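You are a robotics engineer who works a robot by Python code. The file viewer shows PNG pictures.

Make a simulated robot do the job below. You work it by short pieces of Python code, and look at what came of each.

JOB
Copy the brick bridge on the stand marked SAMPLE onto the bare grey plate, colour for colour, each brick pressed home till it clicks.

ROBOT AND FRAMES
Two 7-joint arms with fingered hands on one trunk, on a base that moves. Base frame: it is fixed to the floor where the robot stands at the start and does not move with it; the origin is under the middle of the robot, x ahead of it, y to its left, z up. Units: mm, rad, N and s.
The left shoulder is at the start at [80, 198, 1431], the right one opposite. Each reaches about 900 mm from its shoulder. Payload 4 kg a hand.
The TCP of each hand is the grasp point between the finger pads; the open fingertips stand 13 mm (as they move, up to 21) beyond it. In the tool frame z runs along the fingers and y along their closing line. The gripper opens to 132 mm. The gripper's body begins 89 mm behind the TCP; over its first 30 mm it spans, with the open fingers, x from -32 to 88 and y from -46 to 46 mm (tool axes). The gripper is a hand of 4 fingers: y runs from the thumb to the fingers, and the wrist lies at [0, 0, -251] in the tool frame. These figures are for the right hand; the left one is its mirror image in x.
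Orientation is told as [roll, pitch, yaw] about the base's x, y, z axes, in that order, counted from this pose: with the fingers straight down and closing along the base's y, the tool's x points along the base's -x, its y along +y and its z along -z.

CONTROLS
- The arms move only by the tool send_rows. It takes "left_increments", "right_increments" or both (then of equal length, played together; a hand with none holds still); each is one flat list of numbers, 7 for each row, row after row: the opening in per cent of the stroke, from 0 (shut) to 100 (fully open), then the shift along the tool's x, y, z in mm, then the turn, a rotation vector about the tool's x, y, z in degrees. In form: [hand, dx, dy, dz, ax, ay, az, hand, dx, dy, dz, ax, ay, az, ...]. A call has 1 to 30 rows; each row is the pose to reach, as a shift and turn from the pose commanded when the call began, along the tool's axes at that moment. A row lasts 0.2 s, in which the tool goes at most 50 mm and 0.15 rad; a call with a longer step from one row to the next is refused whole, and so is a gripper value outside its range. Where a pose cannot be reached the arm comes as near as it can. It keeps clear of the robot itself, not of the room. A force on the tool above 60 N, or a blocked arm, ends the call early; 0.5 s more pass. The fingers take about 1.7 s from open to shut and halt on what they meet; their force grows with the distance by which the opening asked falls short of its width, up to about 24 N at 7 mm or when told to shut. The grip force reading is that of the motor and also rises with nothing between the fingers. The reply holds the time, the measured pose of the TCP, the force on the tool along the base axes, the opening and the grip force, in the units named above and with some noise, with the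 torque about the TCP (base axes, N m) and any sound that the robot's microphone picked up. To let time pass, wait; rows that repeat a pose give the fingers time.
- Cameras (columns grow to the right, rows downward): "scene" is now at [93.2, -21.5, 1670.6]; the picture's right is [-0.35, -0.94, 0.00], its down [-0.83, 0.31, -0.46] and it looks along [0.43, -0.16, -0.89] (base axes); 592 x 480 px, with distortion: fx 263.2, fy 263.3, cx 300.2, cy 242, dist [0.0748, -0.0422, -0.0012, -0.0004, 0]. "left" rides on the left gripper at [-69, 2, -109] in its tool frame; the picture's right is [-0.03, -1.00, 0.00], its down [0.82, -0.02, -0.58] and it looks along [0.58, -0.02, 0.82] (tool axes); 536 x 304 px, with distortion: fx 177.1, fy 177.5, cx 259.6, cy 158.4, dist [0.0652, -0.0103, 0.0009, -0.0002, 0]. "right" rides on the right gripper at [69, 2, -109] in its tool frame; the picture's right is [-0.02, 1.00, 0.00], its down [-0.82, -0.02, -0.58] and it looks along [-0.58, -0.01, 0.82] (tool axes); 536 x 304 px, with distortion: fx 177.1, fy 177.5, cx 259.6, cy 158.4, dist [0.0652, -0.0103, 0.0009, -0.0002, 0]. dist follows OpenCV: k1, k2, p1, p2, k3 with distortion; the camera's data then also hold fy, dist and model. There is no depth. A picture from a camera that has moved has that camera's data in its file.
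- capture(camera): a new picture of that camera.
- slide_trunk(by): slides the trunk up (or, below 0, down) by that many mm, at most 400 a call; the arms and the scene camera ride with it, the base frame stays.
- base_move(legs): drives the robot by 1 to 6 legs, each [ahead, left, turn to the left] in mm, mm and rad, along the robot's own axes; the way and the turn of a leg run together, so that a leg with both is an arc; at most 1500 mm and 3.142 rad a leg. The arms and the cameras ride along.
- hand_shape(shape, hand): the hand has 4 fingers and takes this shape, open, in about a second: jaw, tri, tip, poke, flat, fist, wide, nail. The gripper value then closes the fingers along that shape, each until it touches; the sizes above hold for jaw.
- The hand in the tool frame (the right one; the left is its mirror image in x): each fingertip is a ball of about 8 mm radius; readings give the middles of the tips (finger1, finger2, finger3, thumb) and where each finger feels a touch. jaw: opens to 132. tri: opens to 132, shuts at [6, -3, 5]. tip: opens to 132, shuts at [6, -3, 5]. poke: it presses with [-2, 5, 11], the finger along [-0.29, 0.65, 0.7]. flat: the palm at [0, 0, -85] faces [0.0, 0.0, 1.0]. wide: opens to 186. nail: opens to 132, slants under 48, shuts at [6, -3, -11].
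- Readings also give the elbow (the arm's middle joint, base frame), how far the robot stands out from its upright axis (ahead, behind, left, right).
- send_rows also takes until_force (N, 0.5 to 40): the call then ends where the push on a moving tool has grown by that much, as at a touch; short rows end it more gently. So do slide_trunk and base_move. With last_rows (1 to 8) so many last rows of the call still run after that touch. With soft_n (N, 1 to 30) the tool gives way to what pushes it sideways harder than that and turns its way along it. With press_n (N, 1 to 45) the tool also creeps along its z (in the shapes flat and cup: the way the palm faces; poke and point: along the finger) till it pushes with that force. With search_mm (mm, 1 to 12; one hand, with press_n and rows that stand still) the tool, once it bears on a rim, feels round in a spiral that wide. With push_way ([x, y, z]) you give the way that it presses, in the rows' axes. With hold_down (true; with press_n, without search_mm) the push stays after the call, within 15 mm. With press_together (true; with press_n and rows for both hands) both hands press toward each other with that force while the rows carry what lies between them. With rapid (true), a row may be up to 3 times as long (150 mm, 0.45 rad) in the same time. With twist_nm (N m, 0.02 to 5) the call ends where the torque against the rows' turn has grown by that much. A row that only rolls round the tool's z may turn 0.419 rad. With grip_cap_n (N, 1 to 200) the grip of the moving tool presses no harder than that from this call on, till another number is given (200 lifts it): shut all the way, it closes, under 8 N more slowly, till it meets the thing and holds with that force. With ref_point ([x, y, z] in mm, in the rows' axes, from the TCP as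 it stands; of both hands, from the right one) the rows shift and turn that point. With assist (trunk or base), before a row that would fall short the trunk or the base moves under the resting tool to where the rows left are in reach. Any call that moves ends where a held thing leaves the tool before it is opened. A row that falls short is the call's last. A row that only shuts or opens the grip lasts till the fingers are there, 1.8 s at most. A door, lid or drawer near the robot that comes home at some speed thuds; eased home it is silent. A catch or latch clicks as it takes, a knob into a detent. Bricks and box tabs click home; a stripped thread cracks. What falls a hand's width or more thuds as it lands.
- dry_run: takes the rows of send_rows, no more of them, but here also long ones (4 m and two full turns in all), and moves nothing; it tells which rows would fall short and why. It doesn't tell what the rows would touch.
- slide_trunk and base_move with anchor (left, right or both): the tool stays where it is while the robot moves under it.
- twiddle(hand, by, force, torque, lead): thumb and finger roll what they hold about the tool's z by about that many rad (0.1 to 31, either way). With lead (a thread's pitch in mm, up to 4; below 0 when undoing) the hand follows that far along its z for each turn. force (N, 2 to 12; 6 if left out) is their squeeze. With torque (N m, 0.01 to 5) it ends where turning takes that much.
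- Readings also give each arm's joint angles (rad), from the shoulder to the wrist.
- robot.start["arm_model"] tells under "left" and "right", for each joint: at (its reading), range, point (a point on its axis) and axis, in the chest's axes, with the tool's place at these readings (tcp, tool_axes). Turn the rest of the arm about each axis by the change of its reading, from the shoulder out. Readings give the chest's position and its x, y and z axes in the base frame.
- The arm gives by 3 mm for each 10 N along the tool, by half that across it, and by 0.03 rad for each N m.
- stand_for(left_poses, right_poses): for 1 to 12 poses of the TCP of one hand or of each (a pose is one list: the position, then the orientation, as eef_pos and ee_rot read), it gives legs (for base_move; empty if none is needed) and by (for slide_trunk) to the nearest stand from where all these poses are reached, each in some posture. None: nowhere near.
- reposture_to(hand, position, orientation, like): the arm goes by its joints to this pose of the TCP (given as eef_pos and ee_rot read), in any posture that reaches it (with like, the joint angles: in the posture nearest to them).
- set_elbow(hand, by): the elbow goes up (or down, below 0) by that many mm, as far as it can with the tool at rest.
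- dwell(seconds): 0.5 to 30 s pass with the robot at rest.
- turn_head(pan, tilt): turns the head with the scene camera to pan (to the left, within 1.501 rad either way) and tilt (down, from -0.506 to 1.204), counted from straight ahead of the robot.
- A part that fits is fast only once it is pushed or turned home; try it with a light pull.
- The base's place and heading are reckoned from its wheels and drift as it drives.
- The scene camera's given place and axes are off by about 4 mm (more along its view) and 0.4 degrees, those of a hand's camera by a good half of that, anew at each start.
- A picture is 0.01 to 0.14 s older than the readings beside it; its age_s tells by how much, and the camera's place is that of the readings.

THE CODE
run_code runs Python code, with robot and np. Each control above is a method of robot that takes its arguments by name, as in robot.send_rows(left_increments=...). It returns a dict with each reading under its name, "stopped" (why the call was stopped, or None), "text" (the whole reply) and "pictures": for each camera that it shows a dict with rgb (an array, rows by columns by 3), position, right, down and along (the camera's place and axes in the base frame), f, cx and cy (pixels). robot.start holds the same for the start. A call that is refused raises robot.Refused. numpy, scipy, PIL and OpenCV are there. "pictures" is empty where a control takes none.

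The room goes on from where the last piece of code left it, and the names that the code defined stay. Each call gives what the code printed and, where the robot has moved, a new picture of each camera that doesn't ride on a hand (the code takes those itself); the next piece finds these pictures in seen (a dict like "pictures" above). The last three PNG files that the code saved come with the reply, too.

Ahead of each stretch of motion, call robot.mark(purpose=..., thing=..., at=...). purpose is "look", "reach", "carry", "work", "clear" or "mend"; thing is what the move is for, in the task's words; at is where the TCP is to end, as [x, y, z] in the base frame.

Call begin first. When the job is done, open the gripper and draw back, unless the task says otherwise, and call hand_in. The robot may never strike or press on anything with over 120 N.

Request:
begin()

```text
The code runs in /workdir/runs/start0.
time: 0.0
left_eef_pos: [550.7, 399.9, 1046.4]
left_ee_rot: [0.001, 0.004, -0.002]
left_contact_force: [-0.4, 0.3, -0.1]
left_wrist_torque: [-0.01, 0.03, 0.01]
left_width: 131.8
left_gripper_force: 0.0
left_shape: jaw
left_fingertips: [[-17.6, 74.4, 5.0], [17.9, 74.4, 5.6], [18.3, -73.9, 5.3], [-18.6, -74.2, 4.1]]
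left_joint angles: [0.405, 0.515, 0.241, 1.307, 1.843, 2.864, 3.005]
left_elbow: [287.4, 285.0, 1186.4]
right_eef_pos: [360.4, -283.5, 1021.2]
right_ee_rot: [-0.001, 0.001, 0.0]
right_contact_force: [-0.8, -1.4, -0.6]
right_wrist_torque: [-0.04, 0.01, -0.03]
right_width: 131.5
right_gripper_force: 0.0
right_shape: jaw
right_fingertips: [[18.4, 74.2, 4.6], [-18.6, 74.5, 5.9], [-18.4, -73.0, 4.6], [18.3, -74.2, 4.9]]
right_joint angles: [0.297, -0.737, 1.241, 1.503, 1.131, -2.679, -0.737]
right_elbow: [79.1, -197.5, 1175.0]
trunk travel left (down, up): [-840.0, 0.0]
robot x, y, heading: [1.7, 0.2, 0.004]
stands out: [646.0, 275.0, 483.0, 366.0]
chest position: [2.7, 1.5, 1430.8]
chest axes: [[1.0, 0.0, -0.002], [0.0, 1.0, -0.0005], [0.002, 0.0005, 1.0]]
head pan, tilt: [-0.358, 1.096]
at 0 s; pictures: scene
```

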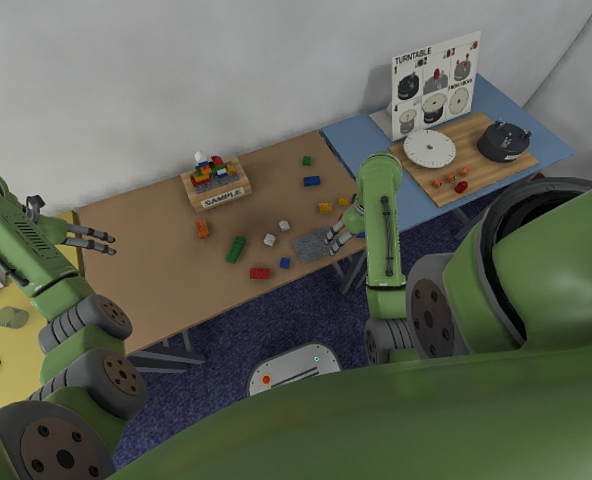

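```python
import numpy as np, cv2
from PIL import Image
print(robot.start.keys())
print(robot.start['arm_model'])
P={}
for c in ['scene','left','right']:
    r=robot.capture(camera=c)
    p=r['pictures'][c]; P[c]=p
    print(c,{k:v for k,v in p.items() if k!='rgb'})
Image.fromarray(P['scene']['rgb'][130:300,160:380]).resize((1320,1020),Image.BICUBIC).save('a.png')
Image.fromarray(P['left']['rgb']).resize((1072,608),Image.BICUBIC).save('b.png')
Image.fromarray(P['right']['rgb']).resize((1072,608),Image.BICUBIC).save('c.png')
```

```text
dict_keys(['stopped', 'text', 'time', 'left_eef_pos', 'left_ee_rot', 'left_contact_force', 'left_wrist_torque', 'left_width', 'left_gripper_force', 'left_shape', 'left_fingertips', 'left_joint angles', 'left_elbow', 'right_eef_pos', 'right_ee_rot', 'right_contact_force', 'right_wrist_torque', 'right_width', 'right_gripper_force', 'right_shape', 'right_fingertips', 'right_joint angles', 'right_elbow', 'trunk travel left (down, up)', 'robot x, y, heading', 'stands out', 'chest position', 'chest axes', 'head pan, tilt', 'pictures', 'arm_model'])
{'left': {'at': [0.40527, 0.51505, 0.24051, 1.3069, 1.84289, 2.86461, 3.00493], 'range': [[-1.8675, 1.8675], [-1.15192, 2.16421], [-0.45379, 1.65806], [0.03491, 2.56563], [-2.86234, 2.86234], [-2.86234, 2.86234], [-3.00197, 3.00197]], 'point': [[77.0, 196.8, 100.4], [77.2, 196.8, 0.4], [153.5, 229.5, -145.6], [283.6, 285.3, -242.9], [378.3, 326.0, -228.4], [546.2, 398.0, -130.1], [546.4, 398.1, -200.1]], 'axis': [[-0.002, -0.0005, 1.0], [0.3943, -0.919, 0.0003], [0.3943, -0.919, 0.0003], [0.3943, -0.919, 0.0003], [-0.8093, -0.3474, -0.4737], [-0.8597, -0.1155, 0.4976], [-0.0029, -0.0007, 1.0]], 'slides': [False, False, False, False, False, False, False], 'tcp': [547.0, 398.2, -381.4], 'tool_axes': [[-1.0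, 0.0033, -0.0029], [0.0033, 1.0, 0.0007], [0.0029, 0.0007, -1.0]]}, 'right': {'at': [0.29688, -0.73566, 1.24093, 1.50238, 1.13062, -2.6796, -0.73705], 'range': [[-1.8675, 1.8675], [-1.15192, 2.16421], [-0.45379, 1.65806], [0.03491, 2.56563], [-2.86234, 2.86234], [-2.86234, 2.86234], [-3.00197, 3.00197]], 'point': [[77.0, -198.3, 100.2], [77.2, -198.2, 0.2], [-30.3, -165.2, -124.5], [77.8, -198.1, -253.8], [176.9, -228.5, -245.0], [356.5, -283.5, -156.9], [356.8, -283.6, -226.9]], 'axis': [[0.002, 0.0005, -1.0], [-0.2925, -0.9563, -0.001], [-0.2925, -0.9563, -0.001], [-0.2925, -0.9563, -0.001], [0.8657, -0.2653, 0.4246], [0.6433, -0.5821, -0.4973], [0.0038, -0.0007, -1.0]], 'slides': [False, False, False, False, False, False, False], 'tcp': [357.5, -283.7, -408.3], 'tool_axes': [[-1.0, -0.0004, -0.0038], [-0.0004, 1.0, -0.0006], [0.0038, -0.0007, -1.0]]}}
scene {'position': array([  93.2,  -21.5, 1670.6]), 'right': array([-0.35  , -0.9368,  0.0011]), 'down': array([-0.8342,  0.3111, -0.4553]), 'along': array([ 0.4261, -0.1603, -0.8904]), 'f': 263.2, 'cx': 300.2, 'cy': 242.0, 'fy': 263.3, 'dist': array([ 0.0748, -0.0422, -0.0012, -0.0004,  0.    ]), 'model': 'radial', 'age_s': 0.019}
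left {'position': array([ 622.3,  401.6, 1154.4]), 'right': array([ 2.230e-02, -9.998e-01,  3.000e-04]), 'down': array([-0.8158, -0.018 ,  0.5781]), 'along': array([-0.578 , -0.0131, -0.8159]), 'f': 177.1, 'cx': 259.6, 'cy': 158.4, 'fy': 177.5, 'dist': array([ 0.0652, -0.0103,  0.0009, -0.0002,  0.    ]), 'model': 'radial', 'age_s': 0.049}
right {'position': array([ 293.4, -281.1, 1130. ]), 'right': array([ 0.0259,  0.9997, -0.002 ]), 'down': array([ 0.8153, -0.02  ,  0.5786]), 'along': array([ 0.5784, -0.0167, -0.8156]), 'f': 177.1, 'cx': 259.6, 'cy': 158.4, 'fy': 177.5, 'dist': array([ 0.0652, -0.0103,  0.0009, -0.0002,  0.    ]), 'model': 'radial', 'age_s': 0.049}
at 0 s; pictures: a.png, b.png, c.png
```

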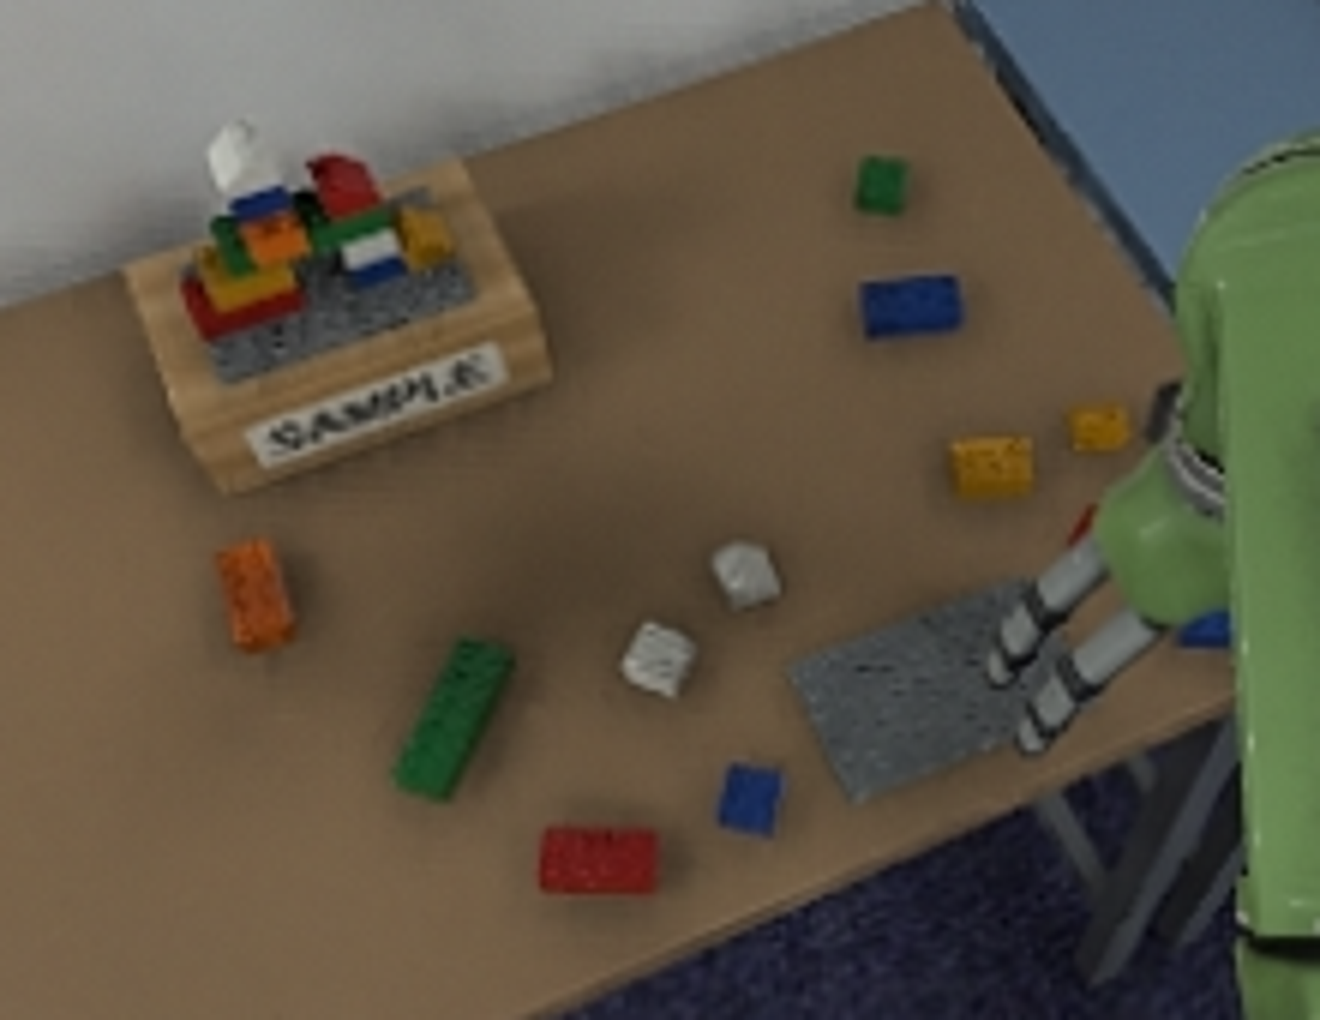

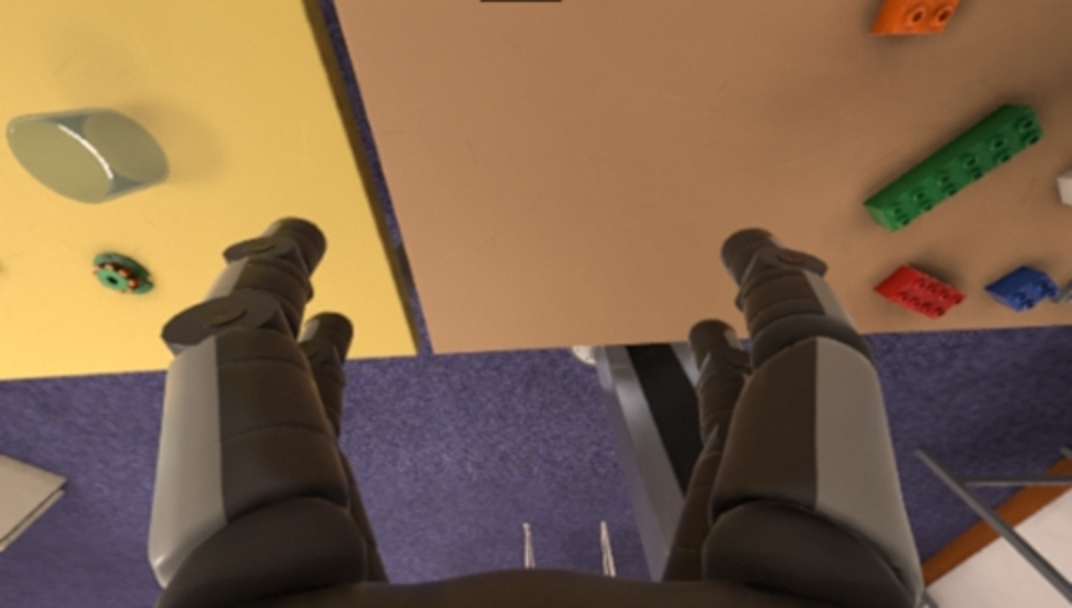

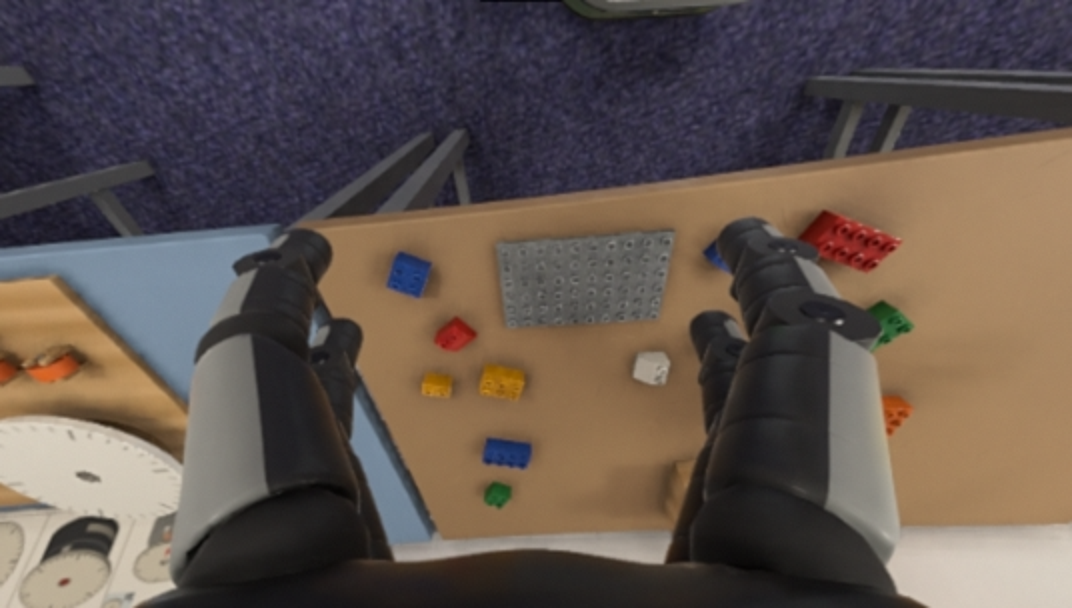

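```python
def Kof(p): return np.array([[p['f'],0,p['cx']],[0,p['fy'],p['cy']],[0,0,1.]])
def Rof(p): return np.array([p['right'],p['down'],p['along']])
def ray(p,uv):
    n=cv2.undistortPointsIter(np.array(uv,float).reshape(-1,1,2),Kof(p),np.array(p['dist'],float),None,None,(3,50,1e-9)).reshape(2)
    d=Rof(p).T@np.array([n[0],n[1],1]); return d/np.linalg.norm(d)
def onz(p,uv,z):
    d=ray(p,uv); o=np.array(p['position']); return o+d*(z-o[2])/d[2]
def proj(p,X):
    X=np.array(X,float).reshape(-1,3); Xc=(X-p['position'])@Rof(p).T
    uv,_=cv2.projectPoints(Xc,np.zeros(3),np.zeros(3),Kof(p),np.array(p['dist'],float)); return uv.reshape(-1,2)
def tri(obs):
    A=np.zeros((3,3));b=np.zeros(3)
    for p,uv in obs:
        d=ray(p,uv);M=np.eye(3)-np.outer(d,d);A+=M;b+=M@p['position']
    X=np.linalg.solve(A,b)
    return X,[np.round(proj(p,X)[0]-uv,1) for p,uv in obs]
S=lambda u,v:((u+.5)/6-.5+160,(v+.5)/6-.5+130)
H=lambda u,v:((u+.5)/2-.5,(v+.5)/2-.5)
for s,h in [((790,668),(660,318)),((853,803),(675,232)),((1020,578),(508,327)),((882,183),(497,494)),((912,305),(507,453)),((992,465),(502,382)),((598,858),(850,242))]:
    print(tri([(P['scene'],S(*s)),(P['right'],H(*h))]))
print(tri([(P['scene'],S(598,858)),(P['right'],H(850,242)),(P['left'],H(920,291))]))
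Image.fromarray(P['scene']['rgb'][140:220,175:260]).resize((1275,1200),Image.LANCZOS).save('a.png')
Image.fromarray(P['right']['rgb'][90:270,170:470]).resize((1500,900),Image.LANCZOS).save('b.png')
```

```text
(array([ 509.52917378, -143.82984077,  831.86977874]), [array([0. , 0.1]), array([-0.1,  0.1])])
(array([ 417.12205843, -148.98461538,  829.85580226]), [array([-0.1, -0.2]), array([ 0.1, -0.6])])
(array([ 523.63220535, -300.36906629,  822.97332387]), [array([0., 0.]), array([-0., -0.])])
(array([ 852.48522974, -333.82009795,  826.14556192]), [array([-0.3,  0.3]), array([-0.5,  0.3])])
(array([ 740.76038228, -312.55969312,  829.88604728]), [array([-0.3,  0.3]), array([-0.5,  0.4])])
(array([ 601.4334209 , -312.35880827,  830.33899052]), [array([-0.3,  0.5]), array([-0.7,  0.6])])
(array([432.44632837,  -2.71909137, 833.93818699]), [array([0.1, 0.3]), array([-0.2,  0.6])])
(array([433.93687485,  -2.59751155, 832.52125866]), [array([-0. ,  0.1]), array([-1.2,  1.1]), array([-1. ,  0.8])])
at 0 s; pictures: a.png, b.png
```

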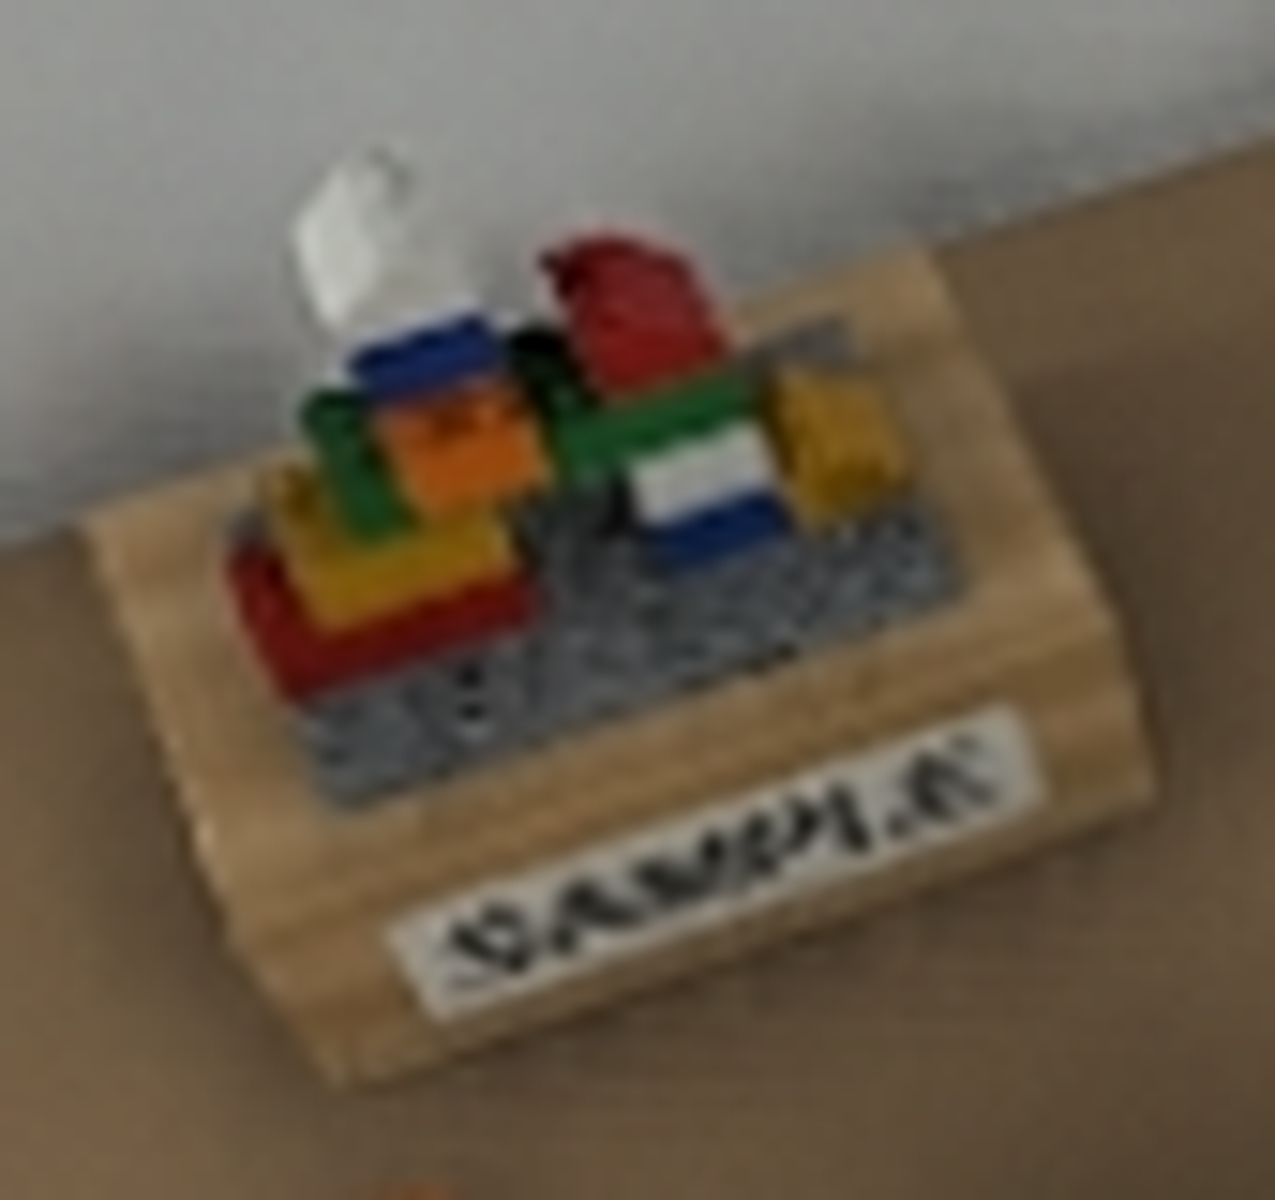

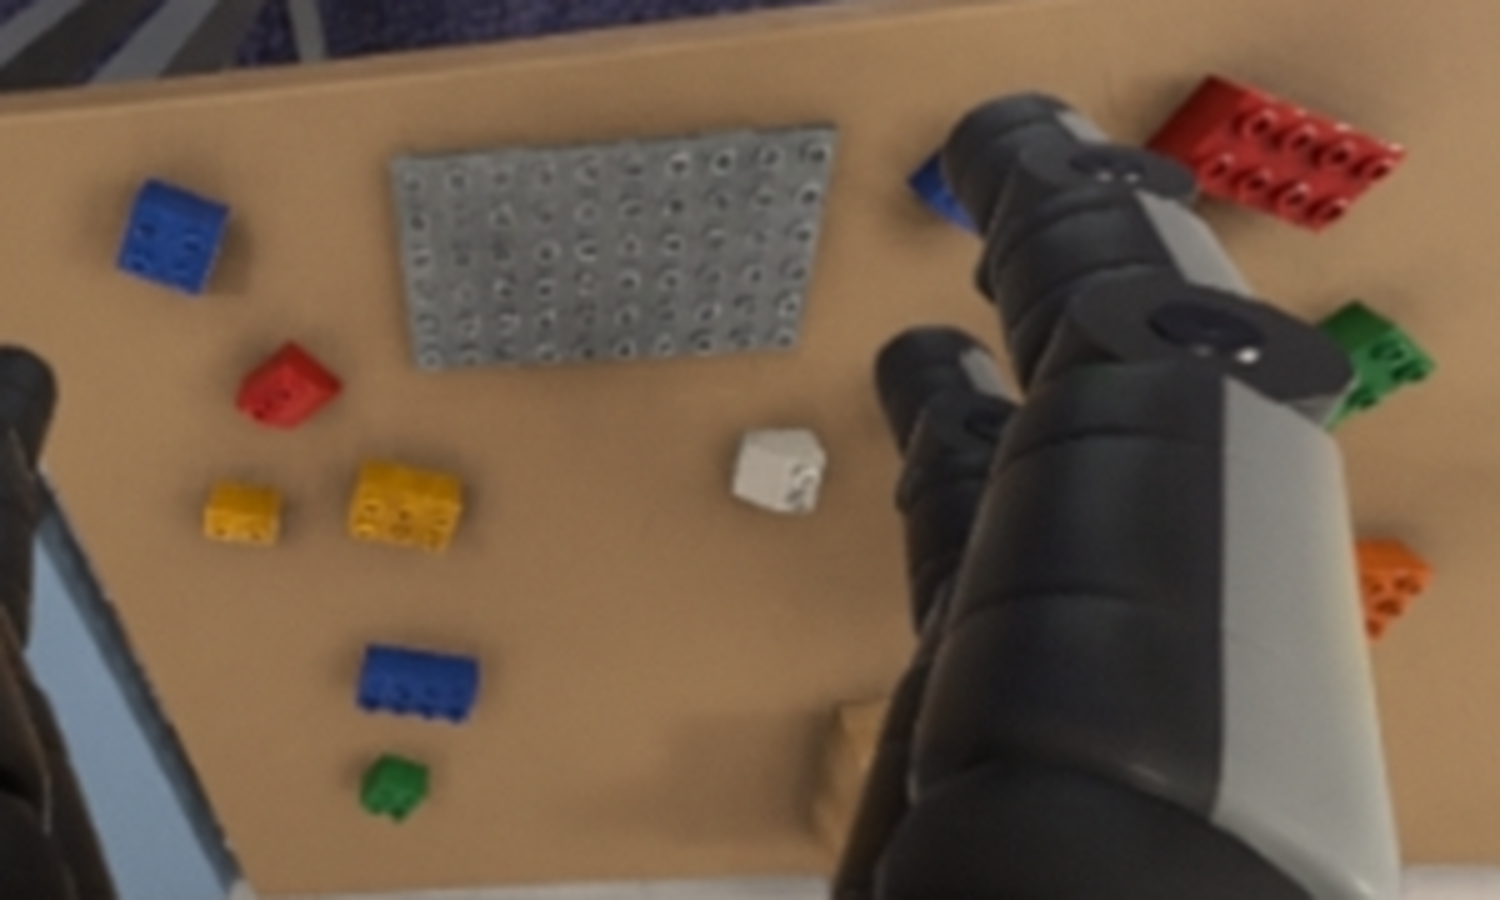

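```python
S2=lambda u,v:((u+.5)/15-.5+175,(v+.5)/15-.5+140)
sc=P['scene']
print('stand bottom',onz(sc,S2(345,1090),822),onz(sc,S2(1155,800),822))
for z in [860,870,880,890]:
    print(z,[np.round(onz(sc,S2(*q),z)) for q in [(230,935),(1112,610),(915,240),(75,525)]],[np.round(onz(sc,S2(*q),z)) for q in [(335,812),(968,592),(845,315)]])
for n,q in dict(orange=(255,590),green6=(453,718),red4=(598,858),white=(658,658),wslope=(746,573),blue=(752,798),y3=(992,465),y2=(1098,425),b4=(912,305),g=(882,183)).items():
    print(n,np.round(onz(sc,S(*q),835)))
for q in [(320,130),(78,209),(125,355),(362,247)]: print(np.round(onz(sc,q,822)))
# average several frames for less grain
def avg(cam,n=6):
    L=[robot.capture(camera=cam)['pictures'][cam] for i in range(n)]
    p=dict(L[0]); p['rgb']=np.mean([l['rgb'] for l in L],0).round().astype(np.uint8)
    for k in ['position','right','down','along']: p[k]=np.mean([l[k] for l in L],0)
    print(cam,'pos sd',np.std([l['position'] for l in L],0))
    return p
P['scene']=avg('scene',8);P['right']=avg('right',8);P['left']=avg('left',4)
Image.fromarray(P['scene']['rgb'][140:220,175:260]).resize((1275,1200),Image.LANCZOS).save('a.png')
Image.fromarray(P['right']['rgb'][110:270,180:350]).resize((1360,1280),Image.LANCZOS).save('b.png')
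print(robot.capture(camera='left')['text'])
```

```text
stand bottom [754.14661408 146.35052358 822.        ] [772.38163319 -69.67549366 822.        ]
860 [array([779., 156., 860.]), array([804., -74., 860.]), array([946., -58., 860.]), array([922., 170., 860.])] [array([808., 125., 860.]), array([823., -40., 860.]), array([926., -34., 860.])]
870 [array([771., 154., 870.]), array([796., -73., 870.]), array([935., -58., 870.]), array([911., 168., 870.])] [array([799., 123., 870.]), array([814., -40., 870.]), array([916., -34., 870.])]
880 [array([762., 152., 880.]), array([787., -73., 880.]), array([925., -57., 880.]), array([901., 165., 880.])] [array([790., 122., 880.]), array([805., -40., 880.]), array([905., -34., 880.])]
890 [array([754., 150., 890.]), array([778., -72., 890.]), array([914., -57., 890.]), array([891., 163., 890.])] [array([781., 120., 890.]), array([796., -40., 890.]), array([895., -33., 890.])]
orange [671. 141. 835.]
green6 [546.  52. 835.]
red4 [433.  -3. 835.]
white [542. -72. 835.]
wslope [ 580. -140.  835.]
blue [437. -95. 835.]
y3 [ 600. -313.  835.]
y2 [ 605. -388.  835.]
b4 [ 738. -312.  835.]
g [ 846. -332.  835.]
[1004. -459.  822.]
[918. 555. 822.]
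[332. 430. 822.]
[ 403. -374.  822.]
scene pos sd [1.42108547e-14 0.00000000e+00 2.27373675e-13]
right pos sd [5.68434189e-14 5.68434189e-14 0.00000000e+00]
left pos sd [0. 0. 0.]
taken
at 0 s; pictures: a.png, b.png
```

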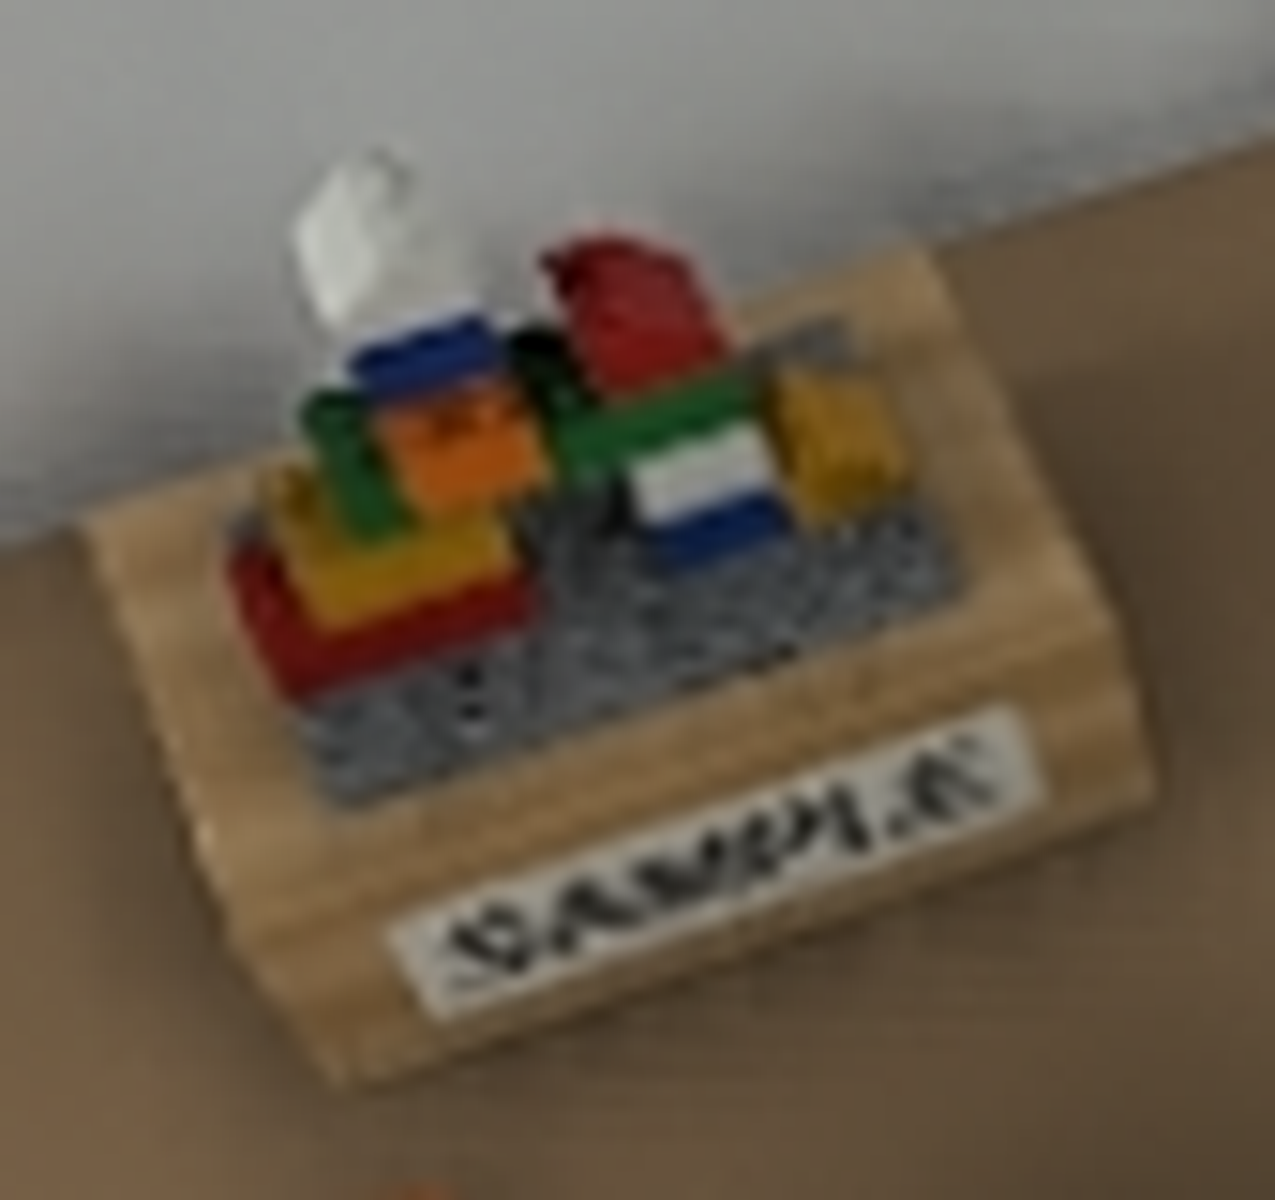

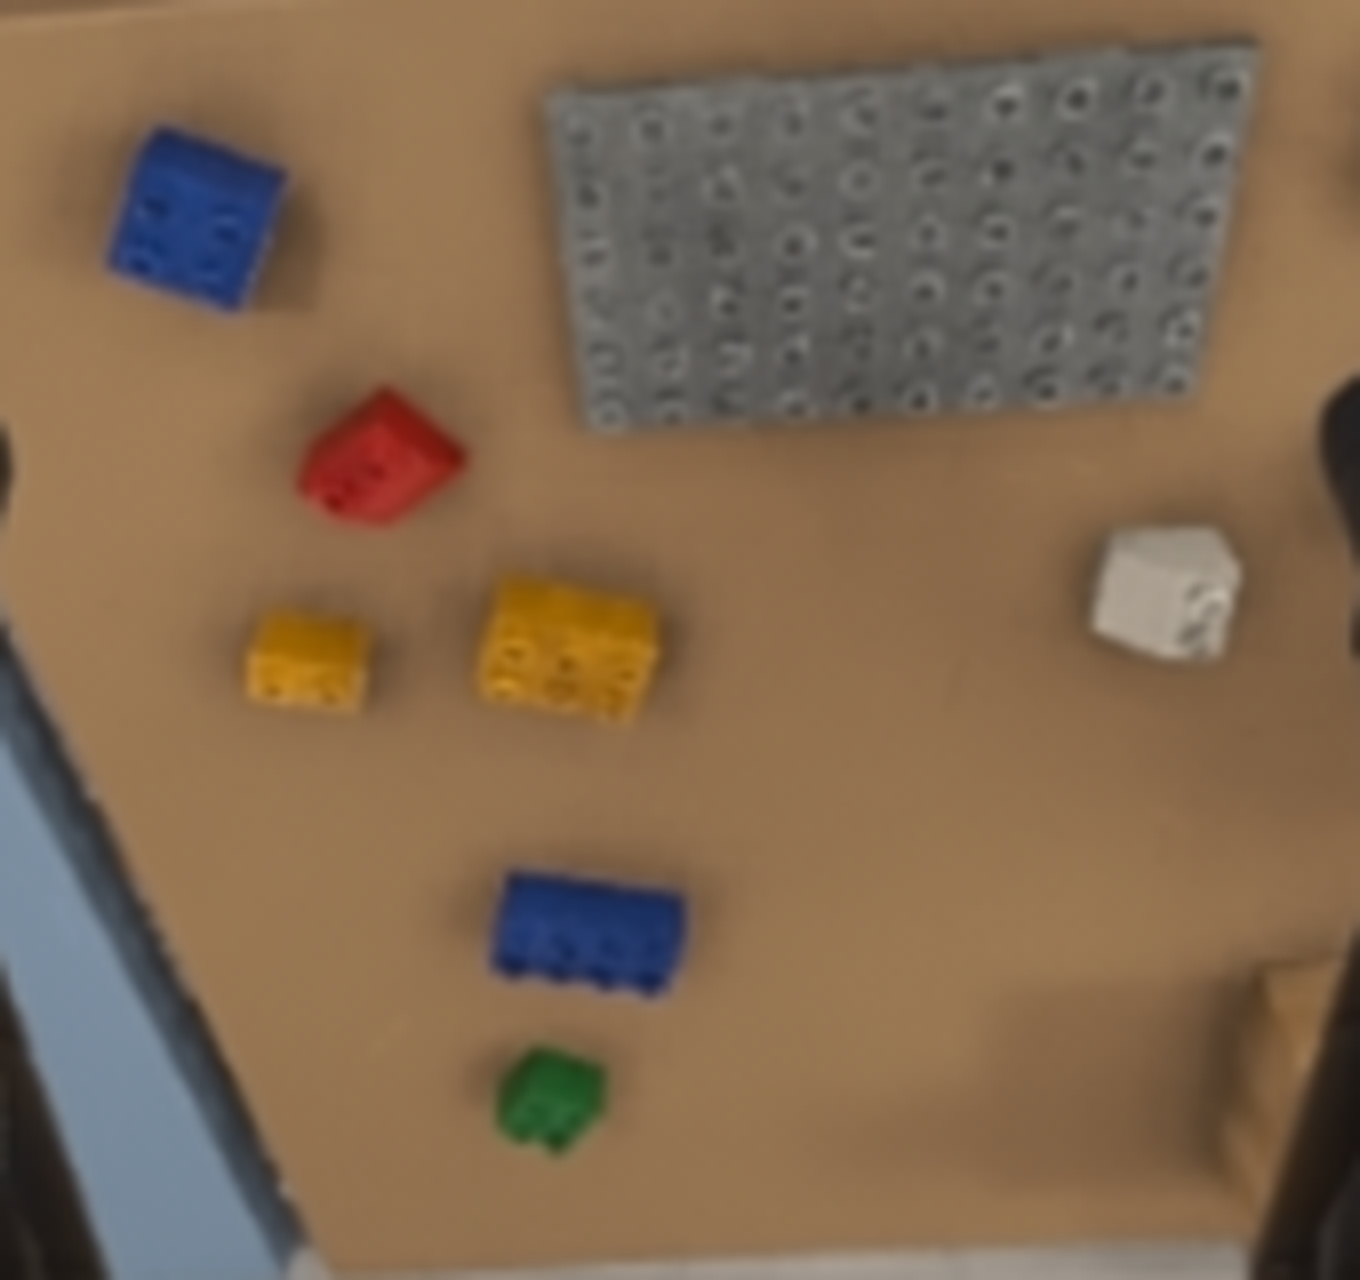

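```python
from scipy.spatial.transform import Rotation as Rot, Slerp
from scipy.optimize import least_squares
R0=np.diag([-1.,1,-1])
def rpy2R(r): return Rot.from_euler('xyz',r).as_matrix()@R0
def R2rpy(R): return Rot.from_matrix(R@R0.T).as_euler('xyz')
AM=robot.start['arm_model']
ST=dict(robot.start)
def fk(hand,q,chest=None,pts=False):
    m=AM[hand]; T=np.eye(4); PP=[]
    for i in range(7):
        a=np.array(m['axis'][i]);a=a/np.linalg.norm(a);p=np.array(m['point'][i])
        PP.append(T[:3,:3]@p+T[:3,3])
        R=Rot.from_rotvec(a*(q[i]-m['at'][i])).as_matrix()
        Ti=np.eye(4);Ti[:3,:3]=R;Ti[:3,3]=p-R@p;T=T@Ti
    pos=T[:3,:3]@np.array(m['tcp'])+T[:3,3]; R=T[:3,:3]@np.array(m['tool_axes']).T
    cp=np.array(ST['chest position'] if chest is None else chest); CA=np.array(ST['chest axes']).T
    if pts: return [cp+CA@p for p in PP]
    return cp+CA@pos,CA@R
def ik(hand,pos,R,q0,chest=None,w=0.5):
    rg=np.array(AM[hand]['range']); q0=np.clip(q0,rg[:,0]+1e-3,rg[:,1]-1e-3)
    def f(q):
        p,Rq=fk(hand,q,chest); return np.r_[p-pos,200*Rot.from_matrix(Rq@R.T).as_rotvec(),w*(q-q0)]
    s=least_squares(f,q0,bounds=(rg[:,0],rg[:,1])); return s.x,np.linalg.norm(s.fun[:6])
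for h in ['left','right']:
    print(fk(h,ST[h+'_joint angles']),np.round(fk(h,ST[h+'_joint angles'],pts=True)))
q=np.array(ST['right_joint angles'])
for dz in [0,-120,-200]:
  ch=np.array(ST['chest position'])+[0,0,dz]
  print('trunk',dz)
  for pos in [(470,-226,845),(433,-3,840),(546,52,840),(671,141,840),(605,-388,840),(738,-312,840),(846,-332,840)]:
    out=[]
    for yaw in [-1.57,0,1.57]:
        qq,e=ik('right',np.array(pos),rpy2R([0,0,yaw]),q+[0,0,0,0,0,0,-yaw],ch); out.append((np.round(qq,2).tolist(),round(e,1)))
    print(pos,out[1],out[0][1],out[2][1],np.round(fk('right',qq,ch,True)[3]))
print(robot.stand_for(right_poses=[[470,-226,845,0,0,0],[671,141,840,0,0,0],[605,-388,840,0,0,0],[433,-3,840,0,0,0]])['text'])
print(onz(sc,(320,343),0),onz(sc,(320,343),200),onz(sc,(265,365),200))
```

```text
(array([ 549.08524505,  399.5354017 , 1048.31966546]), array([[-1.00000328e+00,  3.85758112e-03,  1.36459639e-03],
       [ 3.85570596e-03,  9.99998023e-01,  8.46921357e-04],
       [-1.36363768e-03,  8.42611251e-04, -1.00000529e+00]])) [[  80.  198. 1531.]
 [  80.  198. 1431.]
 [ 156.  231. 1285.]
 [ 286.  287. 1187.]
 [ 381.  327. 1202.]
 [ 549.  399. 1300.]
 [ 549.  399. 1230.]]
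(array([ 359.0730482 , -282.13167906, 1021.74497047]), array([[-1.00000797e+00, -9.27186342e-05,  1.62833292e-03],
       [-9.17554024e-05,  1.00000036e+00, -2.95651784e-04],
       [-1.62858608e-03, -1.94283650e-04, -1.00000822e+00]])) [[  80. -197. 1531.]
 [  80. -197. 1431.]
 [ -28. -164. 1307.]
 [  80. -197. 1177.]
 [ 179. -227. 1186.]
 [ 359. -282. 1273.]
 [ 359. -282. 1203.]]
trunk 0
(470, -226, 845) ([0.07, -0.16, 0.66, 1.05, 0.61, -1.9, -1.04], np.float64(0.0)) 0.0 0.0 [ 166. -203. 1136.]
(433, -3, 840) ([-0.5, -0.11, 0.66, 0.98, 0.59, -1.85, -0.48], np.float64(0.0)) 0.0 0.0 [ 167. -149. 1140.]
(546, 52, 840) ([-0.49, 0.61, 0.17, 0.54, 0.47, -1.58, -0.61], np.float64(0.0)) 0.0 0.0 [ 293.  -83. 1201.]
(671, 141, 840) ([-0.52, 1.05, -0.21, 0.33, 0.29, -1.06, -0.77], np.float64(80.0)) 80.0 80.0 [ 336.  -50. 1263.]
(605, -388, 840) ([0.35, 1.02, -0.21, 0.33, 0.37, -1.32, -1.55], np.float64(4.9)) 4.8 12.5 [ 331. -284. 1220.]
(738, -312, 840) ([0.17, 1.05, -0.21, 0.33, 0.29, -1.09, -1.45], np.float64(71.8)) 71.8 71.9 [ 370. -246. 1262.]
(846, -332, 840) ([0.17, 1.07, -0.21, 0.33, 0.23, -0.88, -1.51], np.float64(145.8)) 145.8 146.2 [ 374. -244. 1268.]
trunk -120
(470, -226, 845) ([0.07, -0.27, 0.94, 1.2, 0.9, -2.39, -0.74], np.float64(0.0)) 0.0 0.0 [ 169. -203. 1040.]
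(433, -3, 840) ([-0.5, -0.24, 0.98, 1.1, 0.85, -2.31, -0.22], np.float64(0.0)) 0.0 0.0 [ 166. -149. 1048.]
(546, 52, 840) ([-0.49, 0.39, 0.57, 0.74, 0.72, -2.1, -0.36], np.float64(0.0)) 0.0 0.0 [ 275.  -93. 1088.]
(671, 141, 840) ([-0.52, 1.23, -0.21, 0.33, 0.4, -1.4, -0.65], np.float64(44.9)) 44.9 44.9 [ 358.  -38. 1199.]
(605, -388, 840) ([0.35, 0.59, 0.38, 0.68, 0.67, -2.01, -1.25], np.float64(0.0)) 0.0 0.0 [ 317. -283. 1105.]
(738, -312, 840) ([0.17, 1.23, -0.21, 0.33, 0.41, -1.44, -1.33], np.float64(36.9)) 36.9 36.9 [ 396. -252. 1199.]
(846, -332, 840) ([0.17, 1.24, -0.21, 0.33, 0.31, -1.15, -1.43], np.float64(108.8)) 108.8 108.8 [ 396. -252. 1200.]
trunk -200
(470, -226, 845) ([0.07, -0.34, 1.26, 1.09, 1.14, -2.69, -0.51], np.float64(0.0)) 0.0 0.0 [ 179. -204. 1000.]
(433, -3, 840) ([-0.5, -0.32, 1.29, 0.99, 1.05, -2.58, -0.02], np.float64(0.0)) 0.0 0.0 [ 174. -145. 1007.]
(546, 52, 840) ([-0.49, 0.36, 0.76, 0.75, 0.91, -2.4, -0.17], np.float64(0.0)) 0.0 0.0 [ 280.  -90. 1034.]
(671, 141, 840) ([-0.52, 1.36, -0.21, 0.33, 0.48, -1.62, -0.57], np.float64(30.6)) 30.6 30.6 [ 368.  -32. 1159.]
(605, -388, 840) ([0.35, 0.56, 0.53, 0.75, 0.86, -2.34, -1.06], np.float64(0.0)) 0.0 0.0 [ 320. -284. 1044.]
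(738, -312, 840) ([0.17, 1.36, -0.21, 0.33, 0.5, -1.66, -1.24], np.float64(22.7)) 22.7 22.7 [ 407. -254. 1159.]
(846, -332, 840) ([0.17, 1.35, -0.21, 0.33, 0.37, -1.33, -1.37], np.float64(93.5)) 93.5 93.5 [ 406. -254. 1157.]
legs: [[225.0, 75.0, 0.0]]
by: -100.0
[ 223.27531109 -197.27046637    0.        ] [ 207.70302436 -176.2276714   200.        ] [210.37060549 120.94357991 200.        ]
at 0 s; pictures: scene
```

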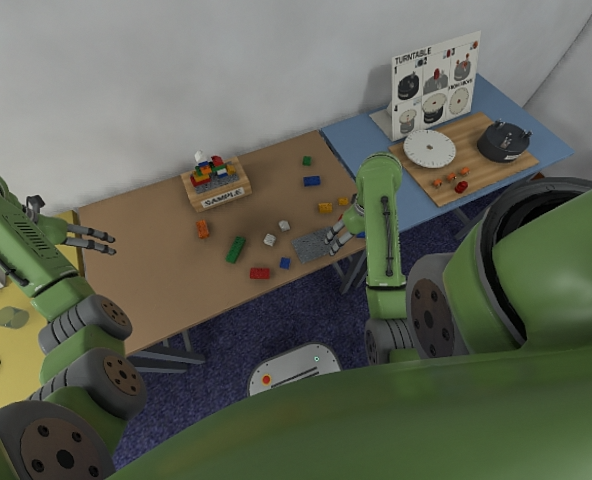

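```python
print('legs',[np.round(onz(P['right'],H(*u),0)) for u in [(810,88),(1070,100),(455,135),(425,138)]])
def camR(yaw,pitch): return Rot.from_euler('z',yaw).as_matrix()@Rot.from_euler('y',-pitch).as_matrix()@R0
def tcp_from_cam(c,R,hand='right'): return np.array(c)-R@np.array([69 if hand=='right' else -69,2,-109])
for dx,dz in [(120,-100),(150,-60),(150,-100)]:
  ch=np.array(ST['chest position'])+[dx,0,dz]
  print('stand',dx,dz)
  for pos in [(470,-226,845),(470,-226,1000),(437,-95,840),(671,141,840),(738,-312,840),(846,-332,840)]:
    qq,e=ik('right',np.array(pos),rpy2R([0,0,0]),q,ch)
    print(pos,np.round(qq,2),round(e,1),np.round(fk('right',qq,ch,True)[3]))
  for c,yaw,pitch in [((660,25,1030),0.09,0.6),((690,25,1080),0.09,0.35),((850,-130,1110),1.3,0.25),((870,-90,1130),1.66,0.0)]:
    R=camR(yaw,pitch);t=tcp_from_cam(c,R)
    qq,e=ik('right',t,R,q+[0,0,0,0,0,0,-yaw],ch)
    print('look',np.round(t),np.round(qq,2),round(e,1))
```

```text
legs [array([388., 465.,   0.]), array([ 449., 1117.,    0.]), array([ 459., -471.,    0.]), array([ 465., -557.,    0.])]
stand 120 -100
(470, -226, 845) [ 0.11 -0.71  0.97  1.58  0.86 -2.32 -0.82] 0.0 [ 168. -193. 1051.]
(470, -226, 1000) [ 0.11 -1.04  1.66  1.46  1.3  -2.86 -0.38] 5.5 [ 182. -195. 1130.]
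(437, -95, 840) [-0.41 -0.8   1.03  1.57  0.81 -2.25 -0.36] 0.0 [ 156. -215. 1059.]
(671, 141, 840) [-0.62  0.78  0.2   0.52  0.57 -1.81 -0.38] 0.0 [ 426.  -35. 1149.]
(738, -312, 840) [ 0.21  0.55  0.38  0.68  0.64 -1.96 -1.14] 0.0 [ 439. -248. 1116.]
(846, -332, 840) [ 0.21  1.2  -0.21  0.33  0.4  -1.4  -1.38] 36.5 [ 510. -262. 1209.]
look [778.  34. 979.] [-0.46  0.22  0.73  1.03  0.31 -1.7  -0.71] 0.0
look [ 792.   32. 1001.] [-0.41  0.55  0.61  0.8   0.55 -1.99 -0.62] 0.0
look [ 877.  -40. 1021.] [-0.15  1.47 -0.21  0.33  0.75 -1.71 -2.21] 15.2
look [ 866.  -21. 1021.] [-0.26  1.48 -0.21  0.33  0.56 -1.8  -2.41] 27.8
stand 150 -60
(470, -226, 845) [ 0.12 -0.78  0.88  1.62  0.73 -2.13 -0.96] 0.0 [ 165. -189. 1088.]
(470, -226, 1000) [ 0.12 -1.07  1.47  1.62  1.18 -2.74 -0.51] 0.0 [ 182. -191. 1150.]
(437, -95, 840) [-0.46 -0.85  0.93  1.6   0.7  -2.06 -0.42] 0.0 [ 161. -230. 1095.]
(671, 141, 840) [-0.65  0.66  0.25  0.55  0.54 -1.75 -0.38] 0.0 [ 434.  -41. 1162.]
(738, -312, 840) [ 0.22  0.42  0.41  0.73  0.61 -1.9  -1.19] 0.0 [ 441. -245. 1131.]
(846, -332, 840) [ 0.22  1.14 -0.21  0.33  0.38 -1.36 -1.4 ] 28.8 [ 531. -263. 1228.]
look [778.  34. 979.] [-0.49  0.08  0.74  1.09  0.26 -1.63 -0.7 ] 0.0
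look [ 792.   32. 1001.] [-0.43  0.39  0.67  0.88  0.52 -1.95 -0.61] 0.0
look [ 877.  -40. 1021.] [-0.15  1.35 -0.15  0.35  0.77 -1.75 -2.2 ] 0.1
look [ 866.  -21. 1021.] [-0.27  1.42 -0.21  0.33  0.56 -1.8  -2.4 ] 12.7
stand 150 -100
(470, -226, 845) [ 0.12 -0.81  0.96  1.68  0.84 -2.3  -0.85] 0.0 [ 168. -189. 1054.]
(470, -226, 1000) [ 0.12 -1.15  1.64  1.59  1.3  -2.86 -0.4 ] 6.1 [ 187. -191. 1131.]
(437, -95, 840) [-0.46 -0.9   1.02  1.66  0.79 -2.22 -0.32] 0.0 [ 162. -230. 1064.]
(671, 141, 840) [-0.65  0.58  0.38  0.62  0.62 -1.93 -0.29] 0.0 [ 428.  -45. 1124.]
(738, -312, 840) [ 0.22  0.37  0.51  0.79  0.69 -2.06 -1.1 ] 0.0 [ 438. -244. 1096.]
(846, -332, 840) [ 0.22  1.2  -0.21  0.33  0.43 -1.48 -1.36] 18.3 [ 539. -264. 1207.]
look [778.  34. 979.] [-0.49  0.1   0.8   1.11  0.32 -1.75 -0.67] 0.0
look [ 792.   32. 1001.] [-0.43  0.41  0.72  0.88  0.59 -2.08 -0.55] 0.0
look [ 877.  -40. 1021.] [-0.15  1.25  0.03  0.41  0.85 -1.93 -2.08] 0.0
look [ 866.  -21. 1021.] [-0.27  1.48 -0.21  0.33  0.61 -1.9  -2.35] 9.7
at 0 s; pictures: none, as the robot has not moved
```

```python
def upd(r):
    global ST
    for k,v in r.items():
        if k not in('pictures',): ST[k]=v
    return r
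def pose(hand='right'): return np.array(ST[hand+'_eef_pos'],float),rpy2R(ST[hand+'_ee_rot'])
def cap(c): return robot.capture(camera=c)['pictures'][c]
robot.mark(purpose='reach',thing='the bricks and the sample on the table',at=[510,-283,961])
r=upd(robot.base_move(legs=[[150,0,0]])); print(r['stopped'])
r=upd(robot.slide_trunk(by=-60)); print(r['text'])
V={}
V['s1']=cap('scene');V['r1']=cap('right');V['l1']=cap('left')
def show(p,name,s=2,box=None,flip=False):
    im=p['rgb'] if isinstance(p,dict) else p
    if box is not None: im=im[box[1]:box[3],box[0]:box[2]]
    im=cv2.resize(im,None,fx=s,fy=s,interpolation=cv2.INTER_CUBIC)
    if flip: im=im[::-1,::-1]
    Image.fromarray(im).save(name)
show(V['r1'],'a.png',3); show(V['s1'],'b.png',5,(150,150,420,380))
```

```text
None
time: 4.1
left_eef_pos: [700.2, 398.8, 986.4]
left_ee_rot: [0.001, 0.004, -0.002]
left_contact_force: [0.2, -0.3, 0.2]
left_wrist_torque: [-0.01, -0.04, 0.0]
left_width: 131.8
left_gripper_force: 0.0
left_shape: jaw
left_fingertips: [[-17.6, 74.4, 5.0], [17.9, 74.4, 5.6], [18.3, -73.9, 5.3], [-18.6, -74.2, 4.1]]
left_joint angles: [0.405, 0.52, 0.234, 1.311, 1.829, 2.88, 2.991]
left_elbow: [434.8, 284.8, 1123.7]
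right_eef_pos: [510.0, -283.1, 961.1]
right_ee_rot: [-0.001, 0.003, 0.0]
right_contact_force: [0.1, -0.1, 0.2]
right_wrist_torque: [0.03, 0.03, -0.03]
right_width: 131.5
right_gripper_force: 0.1
right_shape: jaw
right_fingertips: [[18.4, 74.2, 4.6], [-18.6, 74.5, 5.9], [-18.4, -73.0, 4.6], [18.3, -74.2, 4.9]]
right_joint angles: [0.297, -0.688, 1.171, 1.553, 1.215, -2.775, -0.653]
right_elbow: [231.5, -197.3, 1109.5]
trunk travel left (down, up): [-777.0, 63.0]
robot x, y, heading: [147.6, 1.8, 0.001]
stands out: [646.0, 275.0, 482.0, 366.0]
chest position: [151.7, 1.2, 1369.1]
chest axes: [[1.0, -0.0006, -0.002], [0.0006, 1.0, -0.0005], [0.002, 0.0005, 1.0]]
head pan, tilt: [-0.358, 1.096]
at 4 s; pictures: scene, a.png, b.png
```

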